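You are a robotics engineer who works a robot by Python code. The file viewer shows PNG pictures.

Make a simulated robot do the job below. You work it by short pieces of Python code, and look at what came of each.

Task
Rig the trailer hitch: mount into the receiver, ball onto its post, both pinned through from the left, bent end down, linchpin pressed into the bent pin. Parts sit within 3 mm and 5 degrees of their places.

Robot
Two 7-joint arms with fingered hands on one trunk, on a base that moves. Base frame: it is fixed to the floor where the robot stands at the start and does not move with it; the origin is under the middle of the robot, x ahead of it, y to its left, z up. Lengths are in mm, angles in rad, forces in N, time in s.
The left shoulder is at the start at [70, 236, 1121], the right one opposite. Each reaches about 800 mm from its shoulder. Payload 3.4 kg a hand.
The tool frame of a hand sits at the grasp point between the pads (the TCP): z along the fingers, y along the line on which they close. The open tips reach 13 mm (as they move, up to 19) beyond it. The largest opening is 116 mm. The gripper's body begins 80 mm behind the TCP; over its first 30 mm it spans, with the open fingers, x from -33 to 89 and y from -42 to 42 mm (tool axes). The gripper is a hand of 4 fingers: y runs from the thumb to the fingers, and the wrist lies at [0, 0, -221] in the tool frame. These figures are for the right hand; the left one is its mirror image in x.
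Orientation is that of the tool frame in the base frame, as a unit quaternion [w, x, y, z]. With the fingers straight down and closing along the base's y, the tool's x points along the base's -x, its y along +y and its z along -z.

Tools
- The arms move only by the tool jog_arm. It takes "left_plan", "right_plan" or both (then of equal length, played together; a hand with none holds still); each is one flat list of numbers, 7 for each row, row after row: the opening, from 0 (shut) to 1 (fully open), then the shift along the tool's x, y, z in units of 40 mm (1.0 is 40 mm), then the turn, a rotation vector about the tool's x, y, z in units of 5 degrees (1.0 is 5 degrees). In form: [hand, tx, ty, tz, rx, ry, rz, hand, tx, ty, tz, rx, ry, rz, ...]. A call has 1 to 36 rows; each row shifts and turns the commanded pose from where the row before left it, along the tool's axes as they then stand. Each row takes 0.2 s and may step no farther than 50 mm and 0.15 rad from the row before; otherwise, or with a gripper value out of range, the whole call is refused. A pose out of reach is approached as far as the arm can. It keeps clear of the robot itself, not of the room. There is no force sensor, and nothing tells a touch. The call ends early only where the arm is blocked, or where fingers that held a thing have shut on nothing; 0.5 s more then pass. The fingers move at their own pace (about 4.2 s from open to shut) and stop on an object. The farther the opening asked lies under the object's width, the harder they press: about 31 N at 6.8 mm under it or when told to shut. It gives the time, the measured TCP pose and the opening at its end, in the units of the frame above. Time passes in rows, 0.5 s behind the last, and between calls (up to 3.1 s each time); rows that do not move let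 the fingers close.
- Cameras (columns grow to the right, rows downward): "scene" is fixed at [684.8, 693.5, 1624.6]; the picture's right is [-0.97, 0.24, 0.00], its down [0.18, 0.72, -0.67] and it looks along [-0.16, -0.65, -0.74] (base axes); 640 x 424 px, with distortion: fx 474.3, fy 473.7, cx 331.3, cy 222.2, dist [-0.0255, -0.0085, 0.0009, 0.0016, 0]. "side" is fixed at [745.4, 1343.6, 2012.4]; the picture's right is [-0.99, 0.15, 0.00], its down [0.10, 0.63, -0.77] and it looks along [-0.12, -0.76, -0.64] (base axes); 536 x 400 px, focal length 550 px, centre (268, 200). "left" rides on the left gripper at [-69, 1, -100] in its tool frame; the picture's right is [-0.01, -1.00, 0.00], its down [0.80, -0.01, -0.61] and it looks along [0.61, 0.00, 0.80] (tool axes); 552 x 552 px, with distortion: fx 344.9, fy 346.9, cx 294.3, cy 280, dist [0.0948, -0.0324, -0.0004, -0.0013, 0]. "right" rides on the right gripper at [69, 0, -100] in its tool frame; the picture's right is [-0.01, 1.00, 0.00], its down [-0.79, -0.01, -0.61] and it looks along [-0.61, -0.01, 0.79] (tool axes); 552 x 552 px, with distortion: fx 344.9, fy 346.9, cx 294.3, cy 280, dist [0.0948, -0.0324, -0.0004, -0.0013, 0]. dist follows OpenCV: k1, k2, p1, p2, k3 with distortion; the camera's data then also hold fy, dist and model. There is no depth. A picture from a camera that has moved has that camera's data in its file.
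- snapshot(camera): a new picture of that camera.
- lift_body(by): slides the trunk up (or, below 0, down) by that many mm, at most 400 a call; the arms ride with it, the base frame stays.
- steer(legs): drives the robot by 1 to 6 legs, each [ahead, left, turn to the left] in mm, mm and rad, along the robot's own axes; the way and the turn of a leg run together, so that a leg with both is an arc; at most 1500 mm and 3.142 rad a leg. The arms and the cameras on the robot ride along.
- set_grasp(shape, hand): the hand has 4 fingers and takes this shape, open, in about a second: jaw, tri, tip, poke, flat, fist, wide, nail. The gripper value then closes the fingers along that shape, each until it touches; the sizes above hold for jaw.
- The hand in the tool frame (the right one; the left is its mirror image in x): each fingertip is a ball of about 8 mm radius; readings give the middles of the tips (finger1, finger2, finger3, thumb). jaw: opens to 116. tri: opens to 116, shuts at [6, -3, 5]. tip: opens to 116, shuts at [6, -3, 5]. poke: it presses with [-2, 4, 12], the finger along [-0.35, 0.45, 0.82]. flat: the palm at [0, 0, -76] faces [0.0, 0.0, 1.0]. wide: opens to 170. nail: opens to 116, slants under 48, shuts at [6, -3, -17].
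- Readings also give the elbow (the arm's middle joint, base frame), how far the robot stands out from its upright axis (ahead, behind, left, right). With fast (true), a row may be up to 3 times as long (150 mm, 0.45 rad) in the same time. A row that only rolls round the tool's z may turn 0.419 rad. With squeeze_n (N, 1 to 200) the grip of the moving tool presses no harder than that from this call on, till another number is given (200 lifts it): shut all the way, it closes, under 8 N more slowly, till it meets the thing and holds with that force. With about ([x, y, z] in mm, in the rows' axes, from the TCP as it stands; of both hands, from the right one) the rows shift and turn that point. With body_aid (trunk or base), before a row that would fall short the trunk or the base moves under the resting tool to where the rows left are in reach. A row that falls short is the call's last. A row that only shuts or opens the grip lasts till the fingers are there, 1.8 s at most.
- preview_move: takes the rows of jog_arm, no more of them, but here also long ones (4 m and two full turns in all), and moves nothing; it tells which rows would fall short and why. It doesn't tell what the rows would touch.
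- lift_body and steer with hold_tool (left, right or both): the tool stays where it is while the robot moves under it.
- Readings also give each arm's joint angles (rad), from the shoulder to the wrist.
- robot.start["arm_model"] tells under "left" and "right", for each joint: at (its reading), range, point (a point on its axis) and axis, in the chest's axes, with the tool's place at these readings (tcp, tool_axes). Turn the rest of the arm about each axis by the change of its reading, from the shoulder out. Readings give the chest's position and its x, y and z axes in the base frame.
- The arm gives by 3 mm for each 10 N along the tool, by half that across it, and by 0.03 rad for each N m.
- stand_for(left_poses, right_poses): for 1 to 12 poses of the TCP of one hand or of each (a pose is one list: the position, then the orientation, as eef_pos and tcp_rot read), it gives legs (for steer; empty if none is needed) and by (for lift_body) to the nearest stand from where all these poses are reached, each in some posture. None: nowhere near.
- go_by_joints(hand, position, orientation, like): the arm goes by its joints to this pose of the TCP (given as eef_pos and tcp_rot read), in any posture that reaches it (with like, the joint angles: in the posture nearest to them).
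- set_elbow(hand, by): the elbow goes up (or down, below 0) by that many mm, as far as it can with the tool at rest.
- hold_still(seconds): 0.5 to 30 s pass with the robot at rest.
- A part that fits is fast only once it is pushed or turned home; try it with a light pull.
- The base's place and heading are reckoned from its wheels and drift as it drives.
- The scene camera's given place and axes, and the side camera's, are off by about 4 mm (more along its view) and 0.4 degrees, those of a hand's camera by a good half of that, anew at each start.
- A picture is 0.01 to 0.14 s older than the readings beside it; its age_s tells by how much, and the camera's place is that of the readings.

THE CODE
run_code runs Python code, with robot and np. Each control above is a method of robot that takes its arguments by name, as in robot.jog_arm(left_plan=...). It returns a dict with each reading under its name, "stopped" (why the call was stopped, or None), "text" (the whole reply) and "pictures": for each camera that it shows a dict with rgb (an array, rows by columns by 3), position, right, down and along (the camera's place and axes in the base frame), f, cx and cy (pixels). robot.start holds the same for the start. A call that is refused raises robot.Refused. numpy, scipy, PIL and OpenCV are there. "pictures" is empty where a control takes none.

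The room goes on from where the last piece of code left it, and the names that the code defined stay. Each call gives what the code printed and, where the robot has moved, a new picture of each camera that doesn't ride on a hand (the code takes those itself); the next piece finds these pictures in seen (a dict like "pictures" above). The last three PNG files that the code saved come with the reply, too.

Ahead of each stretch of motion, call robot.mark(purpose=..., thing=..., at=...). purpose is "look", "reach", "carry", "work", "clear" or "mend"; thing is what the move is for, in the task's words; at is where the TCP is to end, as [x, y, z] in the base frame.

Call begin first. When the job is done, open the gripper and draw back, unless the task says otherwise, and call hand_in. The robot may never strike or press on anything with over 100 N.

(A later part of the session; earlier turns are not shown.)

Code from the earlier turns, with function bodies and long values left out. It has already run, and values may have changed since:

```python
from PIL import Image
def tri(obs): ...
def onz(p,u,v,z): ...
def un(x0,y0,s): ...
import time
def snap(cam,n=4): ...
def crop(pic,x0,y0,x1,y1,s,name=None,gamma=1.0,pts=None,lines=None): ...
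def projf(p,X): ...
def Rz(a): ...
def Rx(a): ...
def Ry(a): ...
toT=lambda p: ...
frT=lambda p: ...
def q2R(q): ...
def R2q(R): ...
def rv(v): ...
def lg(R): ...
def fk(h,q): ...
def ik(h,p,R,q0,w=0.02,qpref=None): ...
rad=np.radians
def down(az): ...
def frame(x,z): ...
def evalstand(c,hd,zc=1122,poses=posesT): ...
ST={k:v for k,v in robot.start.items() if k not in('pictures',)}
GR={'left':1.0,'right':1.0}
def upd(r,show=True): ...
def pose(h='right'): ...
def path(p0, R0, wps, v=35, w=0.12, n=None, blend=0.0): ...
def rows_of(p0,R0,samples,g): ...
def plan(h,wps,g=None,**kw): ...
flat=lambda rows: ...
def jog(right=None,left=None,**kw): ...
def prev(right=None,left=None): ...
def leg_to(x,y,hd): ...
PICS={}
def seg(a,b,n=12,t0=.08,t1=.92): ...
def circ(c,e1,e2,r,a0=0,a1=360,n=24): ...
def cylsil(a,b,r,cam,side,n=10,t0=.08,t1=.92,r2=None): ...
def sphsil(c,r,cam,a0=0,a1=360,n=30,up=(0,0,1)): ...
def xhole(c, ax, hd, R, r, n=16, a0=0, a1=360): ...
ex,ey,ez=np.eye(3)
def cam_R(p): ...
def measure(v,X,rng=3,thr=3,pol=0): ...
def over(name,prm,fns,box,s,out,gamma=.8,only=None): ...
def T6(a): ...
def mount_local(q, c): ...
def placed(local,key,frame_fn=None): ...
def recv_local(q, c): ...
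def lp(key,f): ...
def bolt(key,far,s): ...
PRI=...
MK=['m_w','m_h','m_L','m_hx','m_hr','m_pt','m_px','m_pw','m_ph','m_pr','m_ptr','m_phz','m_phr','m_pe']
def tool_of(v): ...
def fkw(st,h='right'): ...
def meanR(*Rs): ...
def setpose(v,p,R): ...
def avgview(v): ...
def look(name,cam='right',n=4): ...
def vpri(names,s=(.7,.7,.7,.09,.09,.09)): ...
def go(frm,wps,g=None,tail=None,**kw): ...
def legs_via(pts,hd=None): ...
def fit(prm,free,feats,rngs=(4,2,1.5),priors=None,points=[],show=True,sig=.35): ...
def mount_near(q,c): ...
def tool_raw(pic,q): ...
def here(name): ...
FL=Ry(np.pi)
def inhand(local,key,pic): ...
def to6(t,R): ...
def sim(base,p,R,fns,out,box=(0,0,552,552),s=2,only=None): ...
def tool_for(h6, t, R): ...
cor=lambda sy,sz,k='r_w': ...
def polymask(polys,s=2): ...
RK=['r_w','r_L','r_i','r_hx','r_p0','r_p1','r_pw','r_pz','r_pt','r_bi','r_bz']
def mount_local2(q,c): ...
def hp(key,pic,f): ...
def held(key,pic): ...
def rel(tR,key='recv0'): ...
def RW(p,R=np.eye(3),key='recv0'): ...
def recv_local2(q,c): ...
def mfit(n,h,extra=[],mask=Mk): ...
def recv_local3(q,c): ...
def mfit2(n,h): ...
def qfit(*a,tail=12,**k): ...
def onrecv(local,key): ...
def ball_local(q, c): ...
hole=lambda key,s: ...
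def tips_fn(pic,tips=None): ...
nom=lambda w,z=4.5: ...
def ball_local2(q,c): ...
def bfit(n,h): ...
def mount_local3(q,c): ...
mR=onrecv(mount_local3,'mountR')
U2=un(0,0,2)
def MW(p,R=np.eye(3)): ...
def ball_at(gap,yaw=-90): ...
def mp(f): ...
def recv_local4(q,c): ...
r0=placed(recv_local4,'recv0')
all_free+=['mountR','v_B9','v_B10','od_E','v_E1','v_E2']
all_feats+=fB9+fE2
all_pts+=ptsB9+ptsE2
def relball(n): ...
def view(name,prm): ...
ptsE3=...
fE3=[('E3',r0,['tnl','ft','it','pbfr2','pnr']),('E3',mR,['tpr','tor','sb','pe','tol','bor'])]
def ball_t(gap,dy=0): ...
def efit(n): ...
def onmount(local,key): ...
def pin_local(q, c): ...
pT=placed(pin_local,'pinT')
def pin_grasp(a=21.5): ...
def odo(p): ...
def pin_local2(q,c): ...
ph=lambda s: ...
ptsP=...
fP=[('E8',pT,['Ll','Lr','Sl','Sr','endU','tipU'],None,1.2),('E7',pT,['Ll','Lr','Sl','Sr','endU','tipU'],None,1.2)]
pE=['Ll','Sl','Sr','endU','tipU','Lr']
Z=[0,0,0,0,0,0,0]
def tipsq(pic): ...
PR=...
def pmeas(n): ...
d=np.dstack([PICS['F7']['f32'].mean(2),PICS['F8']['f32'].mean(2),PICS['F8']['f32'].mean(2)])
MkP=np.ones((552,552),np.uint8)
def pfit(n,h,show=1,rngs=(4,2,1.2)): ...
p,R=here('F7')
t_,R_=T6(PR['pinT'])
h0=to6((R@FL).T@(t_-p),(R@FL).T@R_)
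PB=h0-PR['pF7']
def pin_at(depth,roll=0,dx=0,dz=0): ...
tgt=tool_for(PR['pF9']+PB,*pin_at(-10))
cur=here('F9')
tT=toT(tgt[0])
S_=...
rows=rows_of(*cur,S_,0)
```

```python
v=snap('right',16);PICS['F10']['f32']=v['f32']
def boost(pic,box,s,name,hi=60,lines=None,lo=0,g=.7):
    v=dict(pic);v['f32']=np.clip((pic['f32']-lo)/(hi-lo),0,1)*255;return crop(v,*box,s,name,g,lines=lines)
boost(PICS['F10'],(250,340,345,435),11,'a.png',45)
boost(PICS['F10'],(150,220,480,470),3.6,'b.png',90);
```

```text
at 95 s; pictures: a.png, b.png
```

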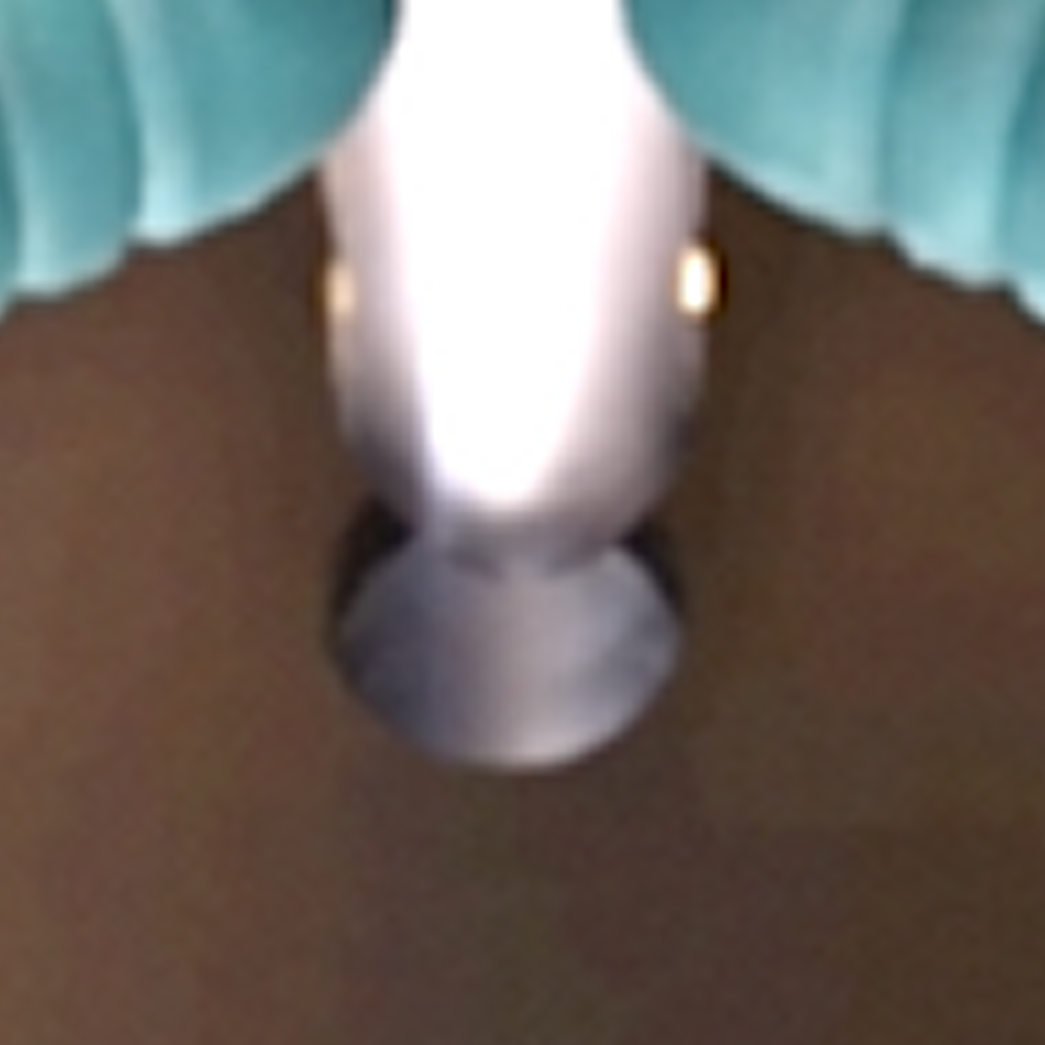

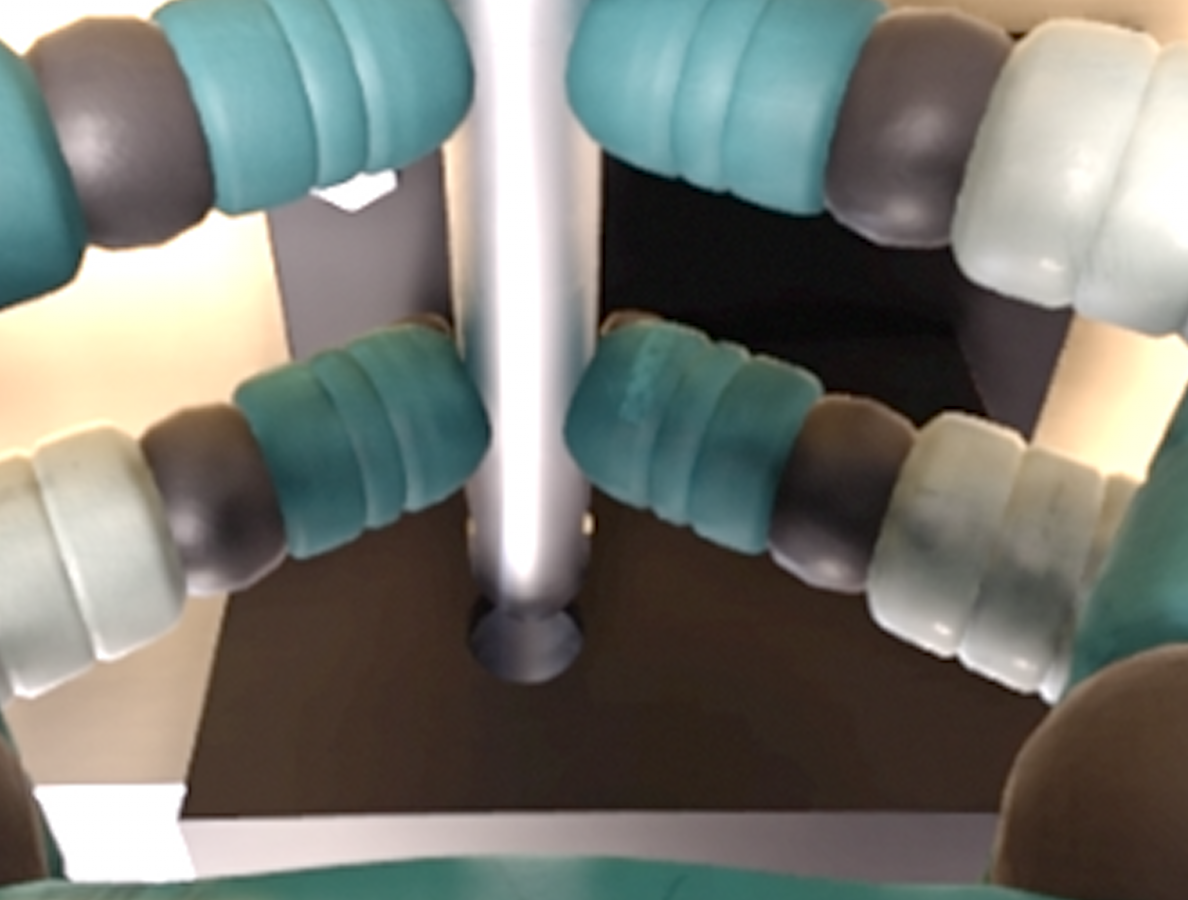

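```python
def recv_local5(q,c):
    C=recv_local4(q,c);w=q['r_w']/2;pw=q['r_pw']/2;zp=-q['r_pz']
    C['hU']=circ([q['r_hx'],w,0],ex,ez,q['r_hr'],-25,205,20);C['tl2']=seg([3,w,w],[80,w,w],20,0,1);C['fv3']=seg([0,w,w-1],[0,w,-6],10,0,1)
    C['pf3']=seg([q['r_p0'],28,zp],[q['r_p0'],5,zp],8,0,1);C['pk3']=seg([q['r_p1'],5,zp],[q['r_p1'],-14,zp],8,0,1)
    return C
r0=placed(recv_local5,'recv0')
Fc=un(250,340,11);PR['r_hr']=7.1
PR=fit(PR,['v_F10'],[],rngs=(1,),points=[('F10',lp('recv0',lambda q:[q['r_hx'],q['r_w']/2,q['r_hr']]),Fc(512,772),.3),('F10',cor(1,1),un(150,220,3.6)(180,821),.3)],show=0)
fF10=[('F10',r0,['hU','tl2','fv3','pf3','pk3'],None,.6)]
PR=fit(PR,['v_F10','r_hr','r_hx'],fF10,rngs=(2.5,1.2),show=2)
def relpin(n):
    t,R=tool_raw(n,PR);tp,Rp=T6(PR['p'+n]+PB);t=t+R@FL@tp;R=R@FL@Rp;t0,R0_=T6(PR['recv0'])
    tip=R0_.T@(t+R@[PR['p_L'],0,0]-t0)-[PR['r_hx'],PR['r_w']/2,0];d=R0_.T@R[:,0];return tip.round(2),np.degrees(d[[0,2]]).round(2)
print(relpin('F10'))
v=view('F10',PR);boost(v,(250,340,345,435),11,'a.png',45,lines=[r0(PR,v['position'])['holel'],mR(dict(PR,m_hr=7.1),v['position'])['holel']]+list(inhand(pin_local,'pF10','F10')(PR,v['position']).values()));
```

```text
v_F10 [ 0.73 -0.44  0.21  0.   -0.02 -0.  ] +- [0.11 0.42 0.22 0.09 0.06 0.08]
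r_hr 6.72 +- [0.04]; r_hx 34.86 +- [0.13]; 
F10 hU:-0.01/0.30(19) tl2:-0.01/0.09(20) fv3:-0.07/0.31(10) pf3:none pk3:none
(array([ 0.89, 10.52,  1.94]), array([0.2, 0.3]))
at 95 s; pictures: a.png
```

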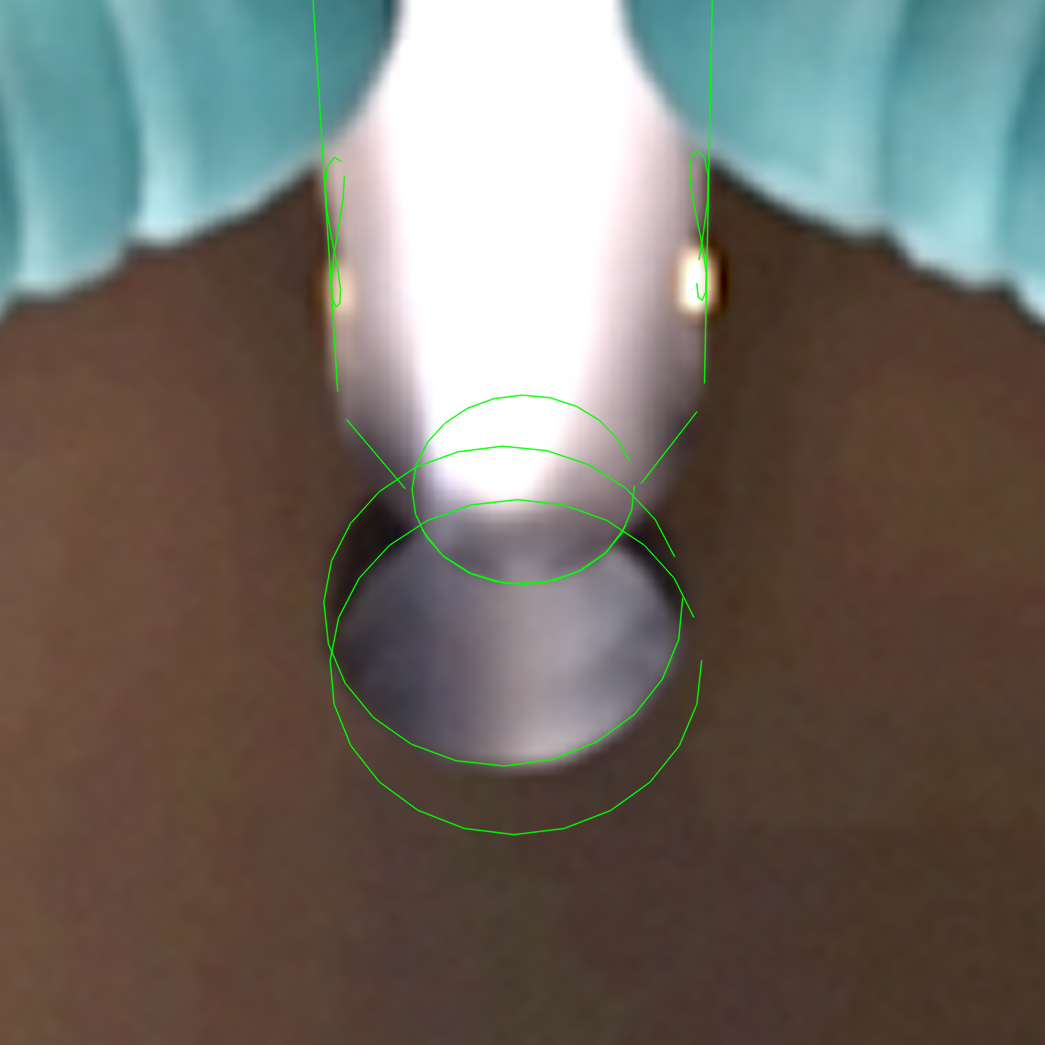

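```python
v=view('F10',PR);zp=PR['recv0'][2]-PR['r_pz']
print([toT(onz(v,*U2(*uv),zp)) for uv in[(448,560),(461,638),(897,617),(879,680),(934,459)]])
def recv_local6(q,c):
    C=recv_local5(q,c);zp=-q['r_pz']
    C['pf3']=seg([q['r_p0'],24,zp],[q['r_p0'],-2,zp],8,0,1);C['pk3']=seg([q['r_p1'],1,zp],[q['r_p1'],-22,zp],8,0,1)
    C['hU']=circ([q['r_hx'],q['r_w']/2,0],ex,ez,q['r_hr'],22,158,18);C['hS']=circ([q['r_hx'],q['r_w']/2,0],ex,ez,q['r_hr'],178,212,5);C['hS2']=circ([q['r_hx'],q['r_w']/2,0],ex,ez,q['r_hr'],-32,-8,4)
    return C
r0=placed(recv_local6,'recv0')
fF10=[('F10',r0,['hU','tl2','fv3','pf3','pk3'],None,.6),('F10',r0,['hS-','hS2-'],None,.3),('F10',mR,['tol'],polymask([[(330,860),(395,860),(395,900),(330,900)]]))]
PR=fit(PR,['v_F10','r_hr','r_hx'],fF10,rngs=(3,1.5),show=2);print(relpin('F10'))
v=view('F10',PR);cv=r0(PR,v['position']);boost(v,(150,220,480,470),3.6,'a.png',90,lines=[cv[k] for k in['holel','tl2','fv3','pf3','pk3','pbl']]);
```

```text
[array([ -4.7,  27.9, 765. ]), array([ -4.9,  -2.2, 765. ]), array([125.4,   4.4, 765. ]), array([126.4, -22.5, 765. ]), array([121. ,  57.2, 765. ])]
v_F10 [ 0.77 -0.47  0.19  0.02 -0.06 -0.03] +- [0.11 0.36 0.19 0.09 0.06 0.08]
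r_hr 6.71 +- [0.03]; r_hx 34.9 +- [0.11]; 
F10 hU:0.01/0.17(18) tl2:0.02/0.10(20) fv3:-0.02/0.17(10) pf3:none pk3:none
F10 hS-:-0.07/0.22(5) hS2-:0.15/0.26(3)
F10 tol:0.50/0.04(3)
(array([ 0.85, 10.48,  1.91]), array([0.18, 0.28]))
at 95 s; pictures: a.png
```

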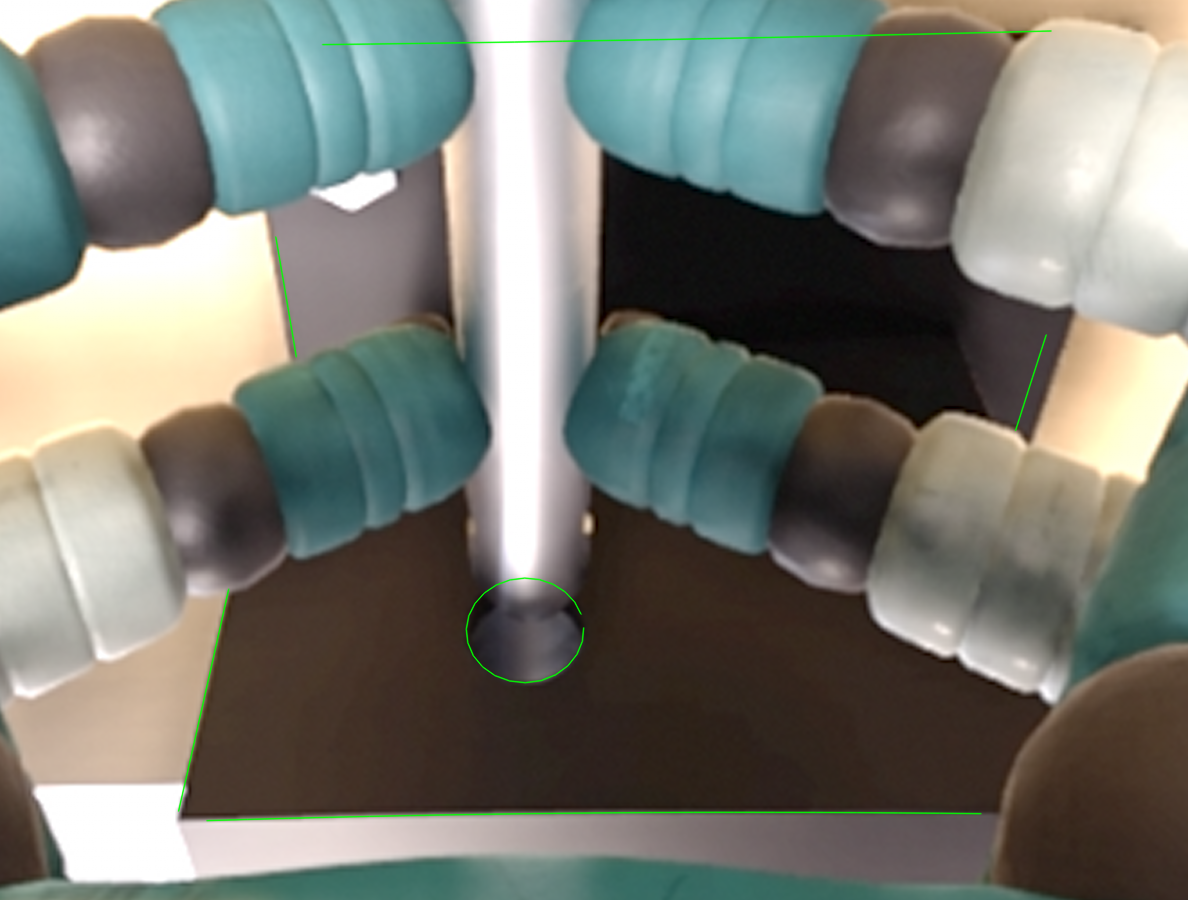

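```python
PR.update(r_p0=-4.8,r_p1=125.3,r_bx=15.0)
def bolt(key,far,s): return lp(key,lambda q:[(q['r_p1']-q['r_bx']) if far else q['r_p0']+q['r_bx'],s*(q['r_pw']/2-q['r_bi']),-q['r_pz']+q['r_bz']])
def rebolt(pts):
    out=[]
    for n,fn,uv,s in pts:
        X=toT(fn(PR))
        out.append((n,bolt('recv0',X[0]>60,int(np.sign(X[1]))) if X[2]<785 else fn,uv,s))
    return out
all_pts=rebolt(all_pts)
def recv_local7(q,c):
    C=recv_local6(q,c);zp=-q['r_pz'];pw=q['r_pw']/2
    C['pkk']=seg([q['r_p1'],-pw+2,zp],[q['r_p1'],-33,zp],8,0,1);C['pkl2']=seg([q['r_p1'],pw-2,zp],[q['r_p1'],39,zp],6,0,1);return C
r0=placed(recv_local7,'recv0')
all_feats+=[('B9',r0,['pkk','pkl2'])]+fF10+fE3;all_pts+=ptsE3
all_free+=['r_bx','r_hr','v_F10','v_E3'];PR['in_right']=np.zeros(6)
t=time.time();PRold=dict(PR);PR=qfit(PR,all_free,all_feats,rngs=(2.5,1.5),points=all_pts,tail=9);print(time.time()-t)
print(PR['v_F10'])
```

```text
E2 tnl:0.01/0.07(9) tnr:-1.06/0.00(1) ft:0.09/0.11(12) it:-0.17/0.06(12) pbfr2:0.05/0.10(11) pnr:-0.15/0.20(11)
E2 plr:-0.51/0.50(13) tpr:0.08/0.14(20) pe:-0.25/0.11(5) tor:0.25/0.07(14) tol:0.57/0.59(9) sb:0.03/0.05(12)
B9 pkk:0.00/0.11(8) pkl2:0.04/0.11(6)
F10 hU:0.03/0.16(18) tl2:0.01/0.10(20) fv3:-0.08/0.25(10) pf3:-0.06/0.09(8) pk3:0.02/0.06(8)
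F10 hS-:-0.05/0.22(5) hS2-:0.15/0.26(3)
F10 tol:0.05/0.05(3)
E3 tnl:-0.08/0.16(8) ft:0.04/0.10(12) it:-0.23/0.06(12) pbfr2:0.07/0.06(10) pnr:0.03/0.09(10)
E3 tpr:0.29/0.17(20) tor:0.52/0.09(14) sb:-0.02/0.05(12) pe:-0.21/0.08(7) tol:0.52/0.23(11) bor:-0.33/0.17(14)
R0 [-0.02 -0.03]; R0 [-0.29  0.08]; R0 [-0.29  0.19]; R0 [-0.16  0.12]; S0 [-0.12  0.21]; S0 [-0.22  0.24]; B3 [-0.19 -0.1 ]; B3 [-0.39 -0.27]; B3 [-0.23 -0.05]; B3 [0.4  0.05]; B6 [ 0.46 -0.01]; B7 [-0.26  0.16]; B7 [-0.21 -0.14]; B9 [0.04 0.3 ]; B9 [-0.21 -0.03]; B9 [-0.3   0.35]; B9 [-0.27  0.16]; B10 [-0.22  0.09]; B10 [-0.03 -0.31]; B10 [-0.07  0.09]; E2 [-0.62 -0.19]; E1 [-0.04  0.02]; E3 [-0.13  0.3 ]; E3 [-0.41  0.89]; 
150.71874356269836
[ 0.62430974 -0.15827393 -0.20637668  0.02042014 -0.01413269 -0.00028851]
at 95 s; pictures: none, as the robot has not moved
```

```python
print({k:np.round(PR[k],2) for k in ['recv0','mountR','cam_right','od_E']+RK+MK+['r_bx','r_hr','m_pw2']})
print(relpin('F10'))
PRn=dict(PR)
# pin on the table, with the new calibration
zT=PR['recv0'][2]-PR['r_pz']-PR['r_pt'];print(zT)
PRI['pinT']=([772,-307,zT+6.3,0,0,-113],[5,5,.3,.05,.05,3])
PR=qfit(PR,['pinT','p_r','p_L','p_S','p_a','p_h','p_tr','v_E7','v_E8'],fP,rngs=(3,2,1.2),points=ptsP,show=2)
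PR=qfit(PR,['v_F7'],[('F7',pT,pE,MkP,1.2)],rngs=(4,2,1.2),show=2)
p,R=here('F7');t_,R_=T6(PR['pinT']);h0=to6((R@FL).T@(t_-p),(R@FL).T@R_);print(h0)
pfit('F7',h0);PB=h0-PR['pF7'];pfit('F10',PR['pF10']);print(relpin('F10'))
```

```text
{'recv0': array([ 836.41, -181.1 ,  832.94,   -0.  ,   -0.  ,    8.33]), 'mountR': array([94.49,  0.9 ,  0.67, -0.35, -0.85,  0.22]), 'cam_right': array([ 0.27,  1.61,  3.16, -0.  ,  0.02,  0.08]), 'od_E': array([ -4.25, -10.78,  -0.23]), 'r_w': np.float64(41.82), 'r_L': np.float64(109.71), 'r_i': np.float64(33.0), 'r_hx': np.float64(34.99), 'r_p0': np.float64(-4.87), 'r_p1': np.float64(125.09), 'r_pw': np.float64(109.42), 'r_pz': np.float64(68.2), 'r_pt': np.float64(5.76), 'r_bi': np.float64(12.65), 'r_bz': np.float64(5.4), 'm_w': np.float64(31.44), 'm_h': np.float64(31.41), 'm_L': np.float64(155.16), 'm_hx': np.float64(59.71), 'm_hr': np.float64(6.35), 'm_pt': np.float64(13.83), 'm_px': np.float64(214.56), 'm_pw': np.float64(55.35), 'm_ph': np.float64(36.2), 'm_pr': np.float64(11.39), 'm_ptr': np.float64(8.97), 'm_phz': np.float64(14.27), 'm_phr': np.float64(4.36), 'm_pe': np.float64(29.41), 'r_bx': np.float64(15.07), 'r_hr': np.float64(6.73), 'm_pw2': np.float64(53.75)}
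(array([ 0.71, 10.52,  2.11]), array([0.25, 0.28]))
758.9790890982656
pinT [ 769.38 -308.76  764.75   -0.      0.01 -111.49] +- [0.24 0.27 0.26 0.05 0.05 0.09]
p_r 6.31 +- [0.02]; p_L 75.66 +- [0.28]; p_S 43.38 +- [0.15]; p_a 56.4 +- [0.12]; p_h 13.52 +- [0.27]; p_tr 3.92 +- [0.17]; v_E7 [-0.42 -1.01  1.02 -0.06  0.02  0.05] +- [0.32 0.33 0.48 0.09 0.09 0.07]
v_E8 [-1.1  -0.39  1.01  0.01 -0.   -0.06] +- [0.31 0.32 0.36 0.08 0.09 0.07]

E8 Ll:-0.05/0.26(24) Lr:0.05/0.15(22) Sl:0.07/0.13(14) Sr:-0.02/0.11(14) endU:0.07/0.27(8) tipU:0.09/0.23(8)
E7 Ll:-0.11/0.18(18) Lr:0.02/0.08(22) Sl:0.08/0.16(14) Sr:-0.12/0.15(13) endU:-0.04/0.10(8) tipU:-0.24/0.49(7)
E1 [ 0.25 -0.03]; B10 [-1.02  0.72]; E1 [-0.31  0.42]; 
v_F7 [ 0.82 -0.02  0.49  0.08 -0.04 -0.08] +- [0.03 0.04 0.09 0.08 0.08 0.05]

F7 Ll:-0.06/0.19(9) Sl:0.01/0.14(12) Sr:0.02/0.09(14) endU:0.11/0.24(7) tipU:0.50/0.38(3) Lr:0.13/0.40(10)

[-27.89105198  -0.14866254  15.25513612  -0.22298285  -0.1469769    0.21596461]
pF7 [-27.91  -0.07  15.08   0.    -0.92   0.06] +- [0.02 0.05 0.14 0.39 0.12 0.07]

F7 Sl:-0.10/0.14(12) Sr:0.07/0.06(14) endU:0.09/0.20(7) tipU:-0.07/0.41(8) Ll:0.11/0.34(9) Lr:0.14/0.34(10)
pF10 [-27.88  -0.25  13.8   -0.62  -0.95   0.45] +- [0.02 0.05 0.15 0.39 0.14 0.06]

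F10 Sl:-0.02/0.12(13) Sr:0.04/0.15(11) endU:0.03/0.12(8) tipU:-0.00/0.23(6) Ll:-0.10/0.25(9) Lr:0.06/0.33(9)
(array([ 0.91, 10.4 ,  1.83]), array([0.32, 0.32]))
at 95 s; pictures: none, as the robot has not moved
```

```python
go(here('F10'),[tool_for(PR['pF10']+PB,*pin_at(-5,dx=.15)),tool_for(PR['pF10']+PB,*pin_at(0,dx=.15))],n=3)
def recv_local8(q,c):
    C=recv_local7(q,c);zp=-q['r_pz'];w=q['r_w']/2;pw=q['r_pw']/2
    C['pfA']=seg([q['r_p0'],pw,zp],[q['r_p0'],-pw,zp],50);C['pkA']=seg([q['r_p1'],pw,zp],[q['r_p1'],-pw,zp],50);C['pblA']=seg([q['r_p0'],pw,zp-q['r_pt']],[q['r_p1'],pw,zp-q['r_pt']],30)
    C['fvA']=seg([0,w,w],[0,w,-w],20);C['tlA']=seg([0,w,w],[q['r_L'],w,w],40,.03,.97);C['trA']=seg([0,-w,w],[q['r_L'],-w,w],40,.03,.97)
    return C
r0=placed(recv_local8,'recv0')
WN=polymask([[(0,0),(1104,0),(1104,440),(880,440),(700,405),(480,405),(0,490)],[(420,570),(530,560),(540,610),(430,645),(230,700),(230,640),(350,595)],[(880,615),(960,640),(935,695),(870,672)],[(325,830),(430,775),(550,735),(640,730),(760,780),(870,840),(845,925),(590,908),(335,920)]])
def hfit(n,h,hole=True):
    look(n,n=10);pfit(n,h)
    F=[(n,r0,['tlA','trA','ft','fvA','pfA','pkA','pblA'],WN,1.0)]+([(n,r0,['hU'],None,.6)] if hole else [])
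    PR.update(fit(PR,['v_'+n],F,rngs=(4,2,1.2),show=2));print(relpin(n))
hfit('F11',PR['pF10'])
v=view('F11',PR);boost(v,(250,340,345,435),11,'a.png',45,lines=[r0(PR,v['position'])['holel']]);
```

```text
stopped: None | t 95.7 R [865.3, -95.4, 818.2] [0.0, 0.654, 0.756, 0.007] w 9.1 q [1.428, 0.337, -1.59, 1.096, -1.665, 1.435, -2.192] elb [698.9, -352.5, 1081.8] base [282.5, -179.7, 0.329] chest [286.2, -177.5, 1119.7]
pF11 [-27.87  -0.26  13.87  -0.74  -0.87   0.47] +- [0.03 0.05 0.16 0.41 0.14 0.08]

F11 Sl:-0.03/0.19(13) Sr:0.04/0.14(11) endU:0.04/0.12(8) tipU:-0.00/0.19(5) Ll:-0.21/0.10(6) Lr:0.26/0.06(6)
v_F11 [ 0.2  -0.71  0.26 -0.08 -0.03 -0.01] +- [0.07 0.12 0.07 0.06 0.03 0.06]

F11 tlA:0.02/0.11(29) trA:none ft:0.13/0.09(3) fvA:-0.09/0.14(9) pfA:0.00/0.11(14) pkA:-0.05/0.10(12) pblA:0.13/0.11(6)
F11 hU:0.10/0.26(17)
(array([-0.66,  0.08, -1.24]), array([ 0.36, -0.32]))
at 96 s; pictures: scene, side, a.png
```

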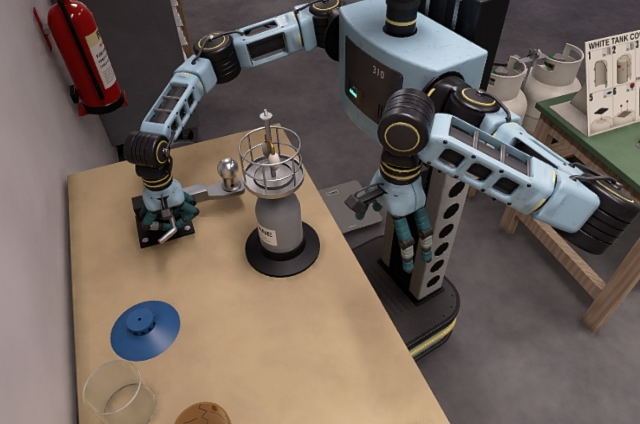

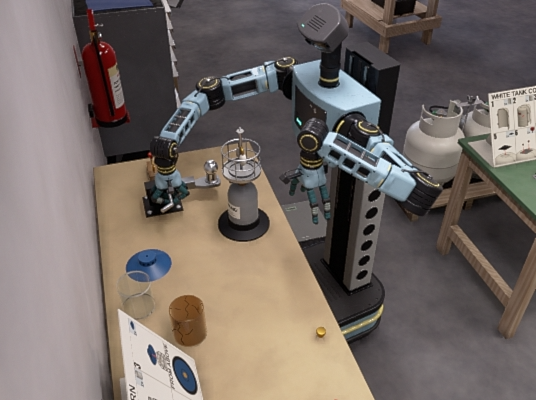

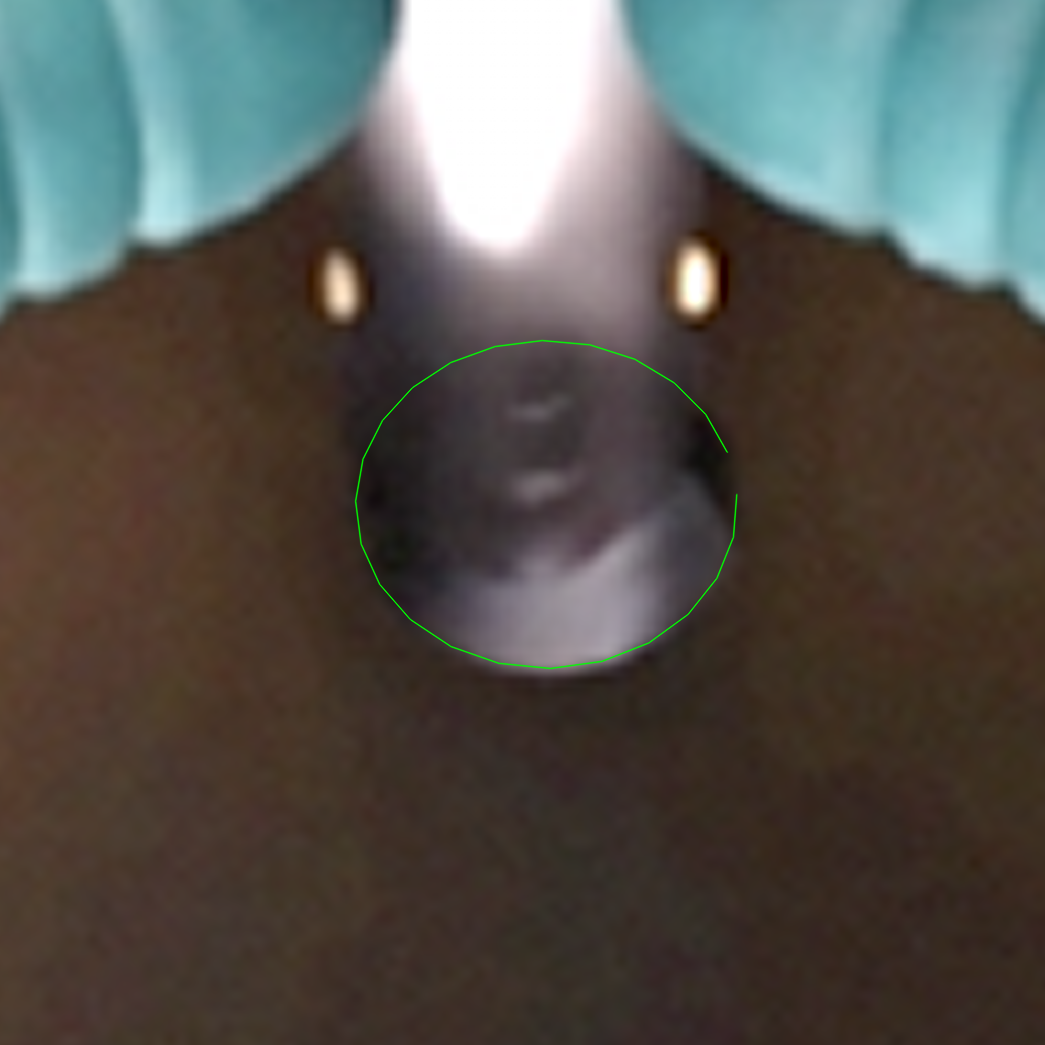

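```python
robot.mark(purpose='work',thing='bent pin',at=odo(tool_for(PR['pF11']+PB,*pin_at(19))[0]))
def shiftT(frm,steps,g=None,**k):
    p,R=frm;Rr=T6(PR['recv0'])[1];rows=rows_of(p,R,[(p+Rr@np.array(s,float),R) for s in steps],GR['right'] if g is None else g);return jog(rows,**k)
shiftT(here('F11'),[[.6,-1.2,.8],[.6,-3.2,.8]])
hfit('F12',PR['pF11'])
v=view('F12',PR);boost(v,(250,340,345,435),8,'a.png',45,lines=[r0(PR,v['position'])['holel']]);
```

```text
stopped: None | t 96.4 R [866.0, -100.0, 819.3] [0.0, 0.654, 0.756, 0.007] w 9.1 q [1.428, 0.344, -1.59, 1.098, -1.663, 1.436, -2.197] elb [701.1, -359.6, 1082.8] base [282.5, -179.7, 0.329] chest [286.3, -177.4, 1119.7]
pF12 [-27.87  -0.29  13.95  -0.81  -0.82   0.48] +- [0.03 0.05 0.16 0.43 0.16 0.09]

F12 Sl:-0.04/0.20(13) Sr:0.05/0.14(11) endU:0.03/0.10(8) tipU:-0.13/0.24(2) Ll:-0.17/0.11(6) Lr:0.16/0.31(7)
v_F12 [ 0.34  0.11 -0.09 -0.11 -0.   -0.  ] +- [0.08 0.12 0.07 0.06 0.03 0.06]

F12 tlA:0.03/0.13(29) trA:none ft:0.10/0.07(5) fvA:-0.12/0.10(7) pfA:0.04/0.08(14) pkA:-0.05/0.06(12) pblA:0.09/0.11(10)
F12 hU:0.11/0.47(11)
(array([ 0.47, -3.33, -0.33]), array([ 0.34, -0.33]))
at 96 s; pictures: scene, side, a.png
```

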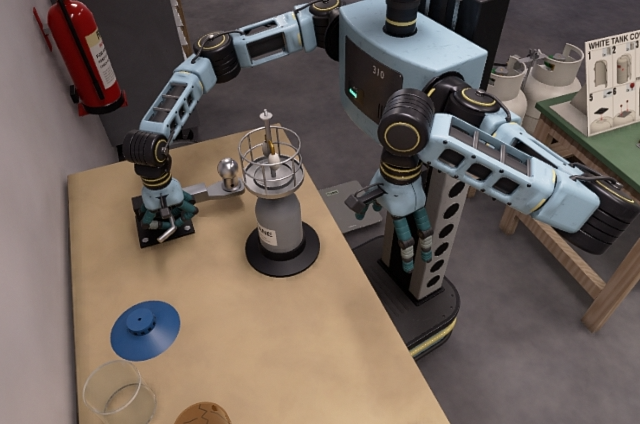

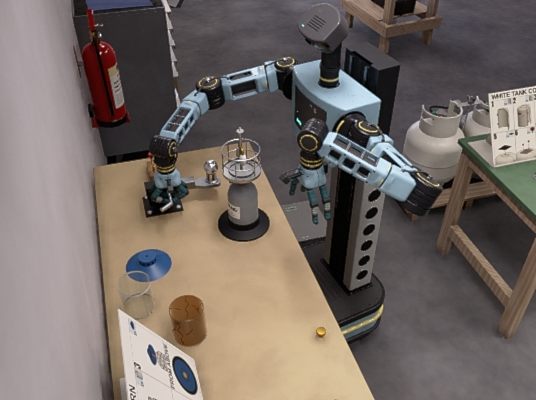

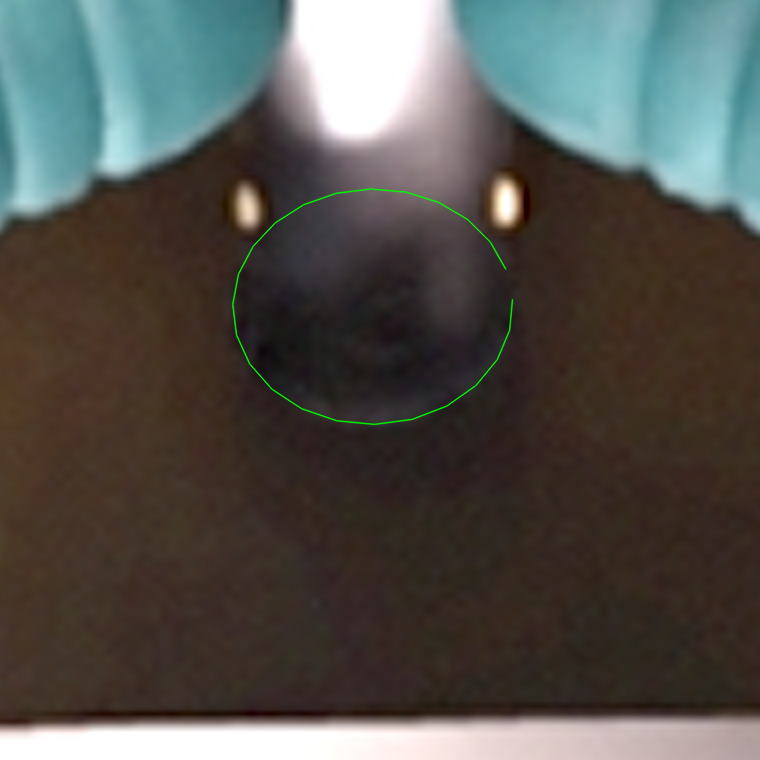

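```python
shiftT(here('F12'),[[-.15,-d,0] for d in(1.5,3.5,5.5,7.5,10,12.5,14.8)])
hfit('F13',PR['pF12'],hole=False);print(ST['right_fingertips'])
over('F13',PR,[r0],(0,0,552,552),2,'a.png',.55,only=['holel']);
```

```text
stopped: None | t 98.5 R [869.0, -114.6, 818.7] [0.002, 0.656, 0.754, 0.007] w 9.1 q [1.429, 0.398, -1.592, 1.152, -1.669, 1.435, -2.19] elb [700.5, -372.1, 1081.3] base [282.5, -179.7, 0.329] chest [286.3, -177.4, 1119.7]
pF13 [-27.92  -0.38  13.87   0.06  -1.94   0.73] +- [0.03 0.05 0.15 0.76 0.92 0.11]

F13 Sl:-0.06/0.12(13) Sr:0.06/0.14(14) endU:0.04/0.16(8) tipU:none Ll:0.00/0.05(6) Lr:0.07/0.10(5)
v_F13 [ 0.13 -0.4   0.06 -0.05  0.02 -0.12] +- [0.06 0.09 0.06 0.07 0.04 0.04]

F13 tlA:-0.02/0.18(24) trA:none ft:0.04/0.05(9) fvA:-0.29/0.00(2) pfA:0.05/0.14(13) pkA:-0.08/0.04(7) pblA:-0.01/0.29(19)
(array([ -0.08, -18.03,   1.5 ]), array([0.18, 0.9 ]))
[[18.8, 11.5, -19.9], [-19.2, 11.0, -19.4], [-18.8, -10.3, -19.3], [19.4, -10.8, -18.7]]
at 99 s; pictures: scene, side, a.png
```

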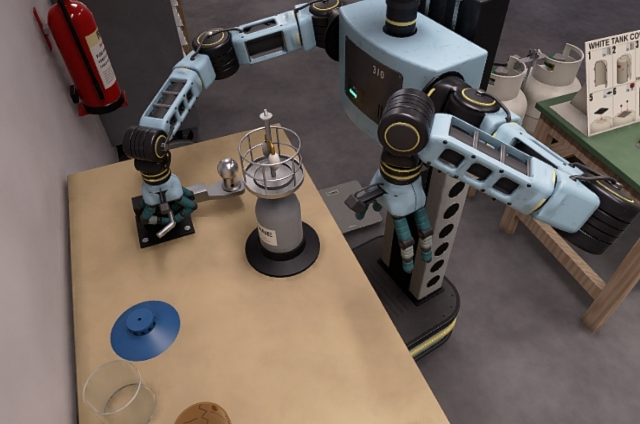

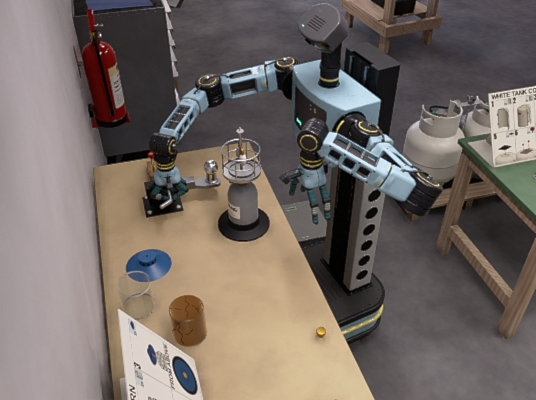

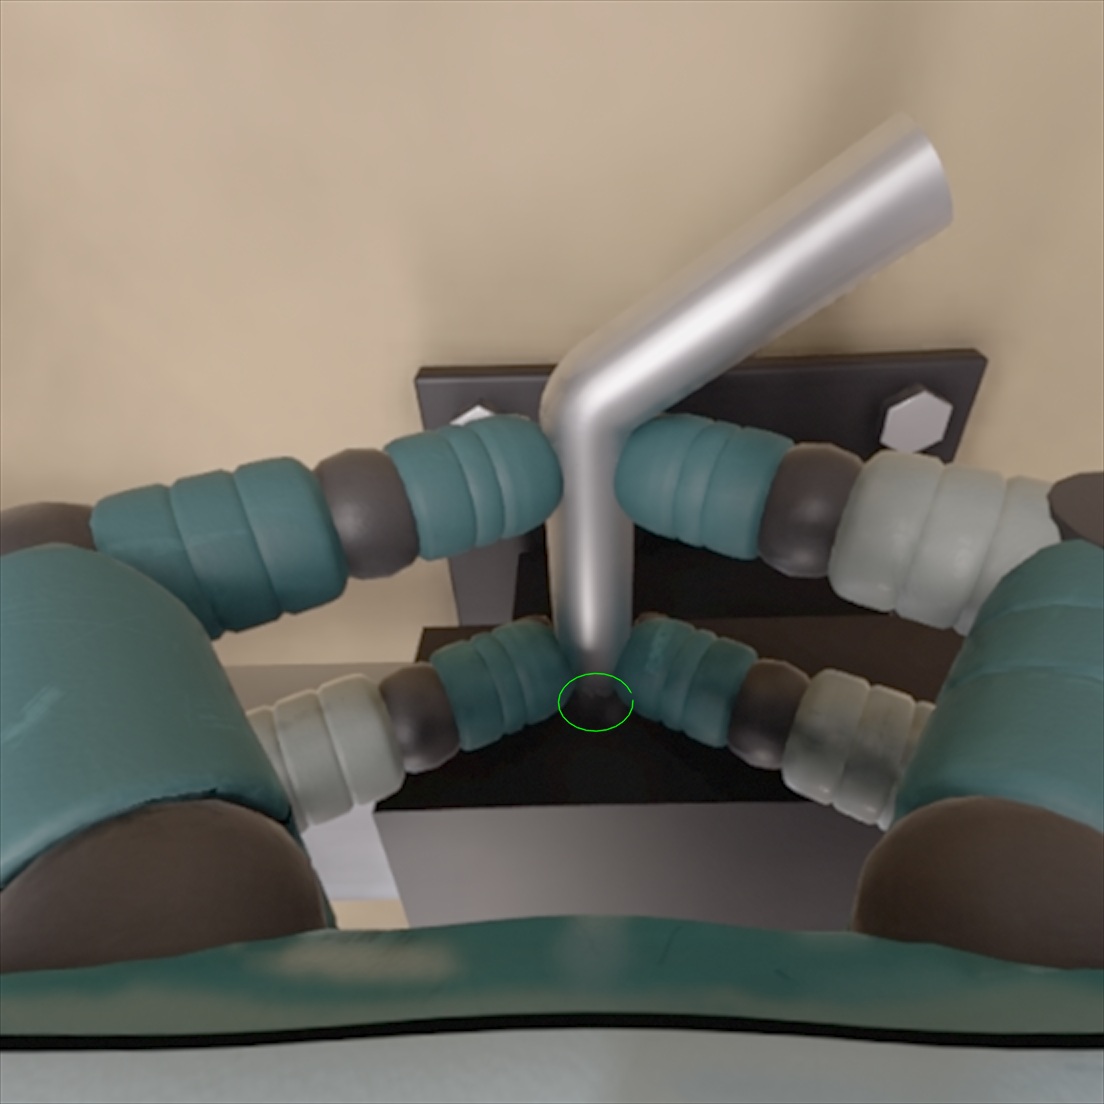

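```python
p,R=here('F13');Rr=T6(PR['recv0'])[1]
rows=rows_of(p,R,[(p+Rr@[0,-.8,-1.2],R)],0)
jog(np.vstack([rows,[[.21,0,0,0,0,0,0]]*2]));print(ST['right_fingertips'])
look('F14');vpri(['F14']);SF14=look('SF14','scene')
crop(PICS['F14'],0,0,552,552,2,'a.png',.55);crop(SF14,125,190,205,265,10,'b.png',.6);
```

```text
stopped: None | t 99.8 R [868.4, -113.7, 817.4] [0.003, 0.657, 0.754, 0.007] w 24.3 q [1.428, 0.398, -1.593, 1.154, -1.672, 1.431, -2.187] elb [700.5, -372.1, 1081.3] base [282.4, -179.7, 0.329] chest [286.1, -177.5, 1119.7]
[[18.7, 19.4, -17.4], [-18.9, 20.3, -17.7], [-19.6, -20.0, -18.1], [19.0, -19.3, -18.1]]
at 100 s; pictures: scene, side, a.png, b.png
```

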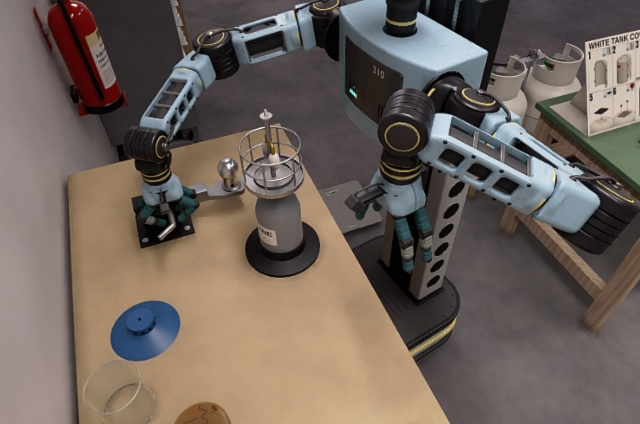

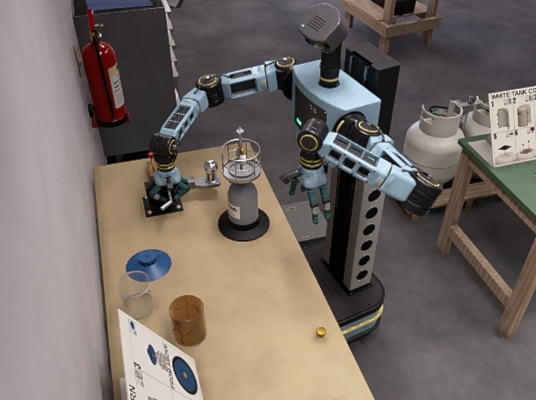

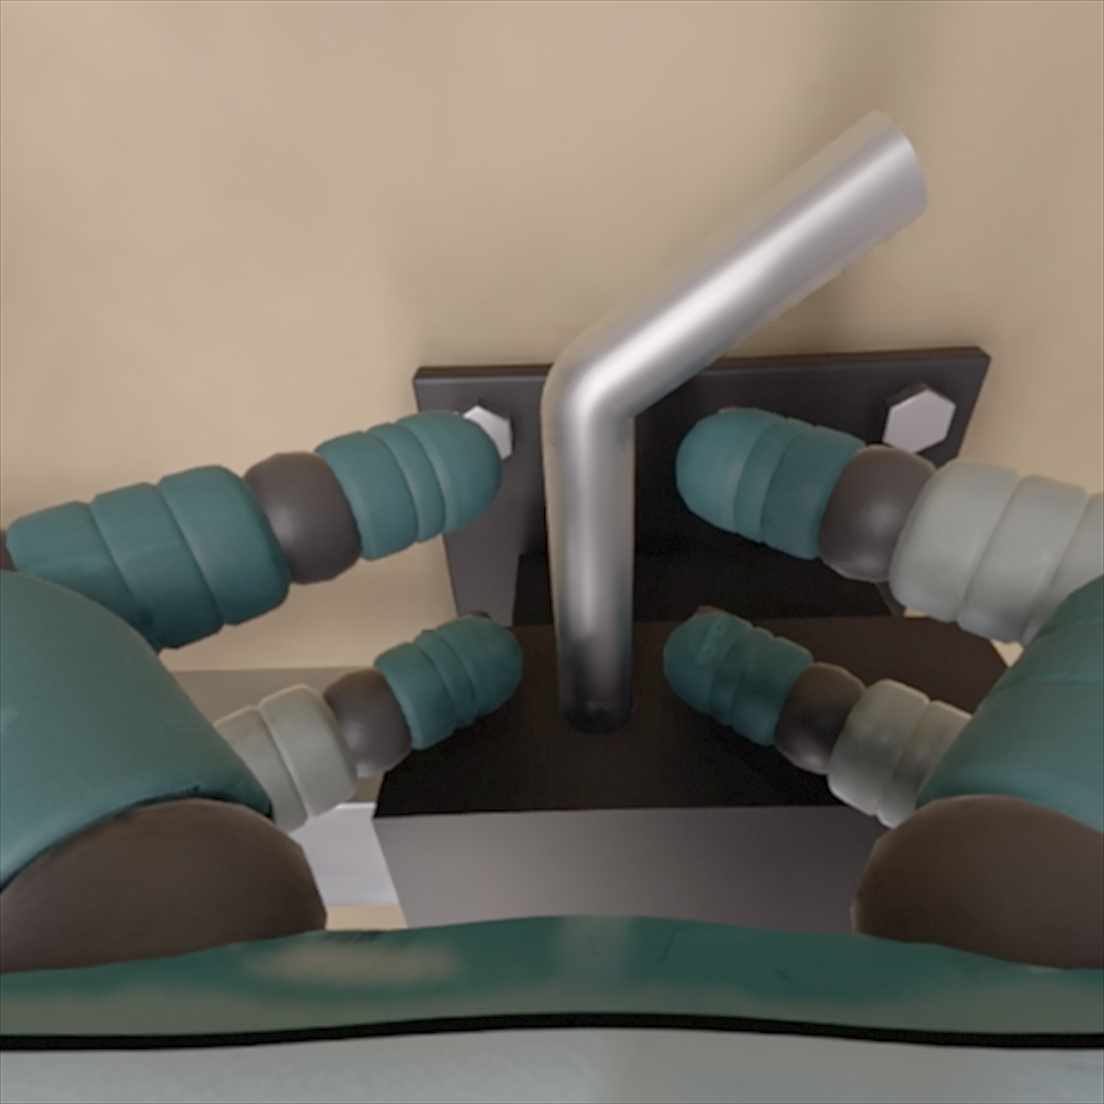

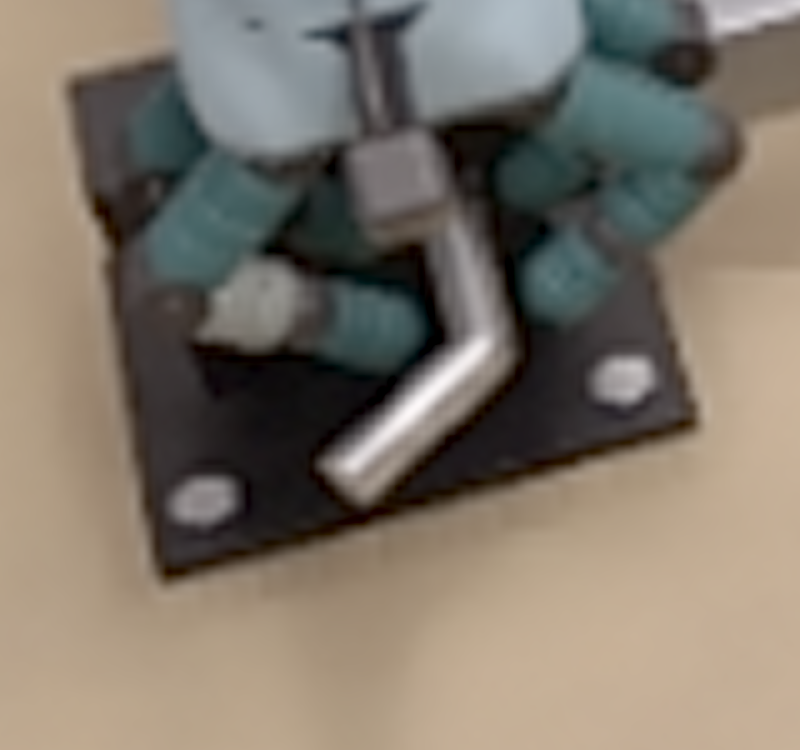

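```python
def pinR_T(q,key='pinR'):
    # depth, roll (90 = bent end down), droop, yaw, dx, dz at the wall
    d,ro,dr,yw,dx,dz=q[key];t0,R0_=T6(q['recv0']);R=Rz(rad(yw))@Rx(rad(-dr))@Ry(rad(ro))@Rz(rad(-90))
    t=np.array([q['r_hx']+dx,q['r_w']/2,dz])-R[:,0]*(q['p_L']-d);return t0+R0_@t,R0_@R
def pR(q,cam):
    t,R=pinR_T(q);return {k:v@R.T+t for k,v in pin_local(q,R.T@(cam-t)).items()}
def handmask(n,dil=4):
    im=PICS[n]['f32'];return im
PR['pinR']=np.array([18.5,2,3.5,0,0,-.4])
WN2=polymask([[(0,0),(1104,0),(1104,450),(880,435),(700,395),(660,470),(700,545),(850,595),(990,650),(960,700),(860,660),(700,595),(650,660),(700,730),(870,840),(845,925),(590,908),(335,920),(310,835),(430,775),(535,690),(520,610),(470,600),(230,705),(200,655),(350,595),(490,540),(520,470),(480,395),(0,490)]])
def rfit(n,roll_sd=10,rngs=(5,3,1.5),mask=None):
    mask=WN2 if mask is None else mask
    vpri([n]);PRI['pinR']=(np.r_[PR['pinR'][:2],PR['pinR'][2],0,0,-.3],[5,roll_sd,2,2,.3,.3])
    PR.update(fit(PR,['v_'+n],[(n,r0,['tlA','trA','ft','fvA','pfA','pkA','pblA'],mask,1.0)],rngs=(4,2,1.2),show=0))
    PR.update(fit(PR,['pinR'],[(n,lambda q,c:pR2(q,c),['Sl','Sr','Lol','Lor','endU'],mask,1.0)],rngs=rngs,show=1))
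    t0,R0_=T6(PR['recv0']);p,R=here(n);print('tool in receiver frame',(R0_.T@(p-t0)-[PR['r_hx'],0,0]).round(2),np.degrees(lg(R0_.T@R@down(90).T)).round(2))
def pR2(q,cam):
    t,R=pinR_T(q);c=R.T@(cam-t);C=pin_local(q,c);Lo=max(q['p_L']-q['pinR'][0]-4,8)
    for k,n in((1,'l'),(-1,'r')): C['Lo'+n]=cylsil([5,0,0],[Lo,0,0],q['p_r'],c,k,20,0,1)
    a=rad(q['p_a']);s=np.array([-np.cos(a),np.sin(a),0]);e1=np.cross(s,ez);cc=c-q['p_S']*s;az=np.degrees(np.arctan2(cc@ez,cc@e1))
    C['endU']=circ(q['p_S']*s,e1,ez,q['p_r'],az-65,az+65,10)
    return {k:v@R.T+t for k,v in C.items()}
rfit('F14')
def front_at(pt,dx=0):
    # tool pose with the middle of the front finger pair at the point pt (world)
    R=T6(PR['recv0'])[1]@down(90);return np.array(pt)-R@[-19,0,-18]+R@[0,dx,0],R
t,R=pinR_T(PR);ax=t+R@[-19,0,0];cur=here('F14');Rr=T6(PR['recv0'])[1]
w1=(cur[0]+Rr@[0,3,13],cur[1]);w2=front_at(ax+[0,0,23],6);w3=front_at(ax+[0,0,2],4)
print(toT(w1[0]),toT(w2[0]),toT(w3[0]))
S_=path(*cur,[w1,w2],v=18,blend=.4);S_+=path(*w2,[w3],n=5)
jog(rows_of(*cur,S_,.21))
look('F15');SF15=look('SF15','scene');PR['pinR'][1]=35
over('F15',PR,[pR2],(0,0,552,552),2,'a.png',.55,only=['Sl','Sr','Lol','Lor','endU']);
```

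```text
pinR [18.56  3.42  4.74 -0.09 -0.2   0.06] +- [0.04 0.51 0.3  0.07 0.04 0.26]

F14 Sl:0.08/0.25(14) Sr:-0.03/0.22(11) Lol:-0.16/0.17(20) Lor:0.18/0.13(19) endU:0.02/0.13(10)
tool in receiver frame [ -0.04  50.24 -15.04] [ 0.19 -0.89 -0.86]
[ 34.5  53.5 830.9] [ 40.5 116.  831.7] [ 38.5 116.  810.7]
stopped: None | t 102.8 R [863.6, -49.4, 814.6] [0.003, 0.65, 0.76, 0.0] w 25.0 q [1.422, 0.124, -1.592, 0.838, -1.66, 1.442, -2.25] elb [684.3, -296.0, 1075.7] base [282.5, -179.7, 0.329] chest [285.9, -176.1, 1119.0]
at 103 s; pictures: scene, side, a.png
```

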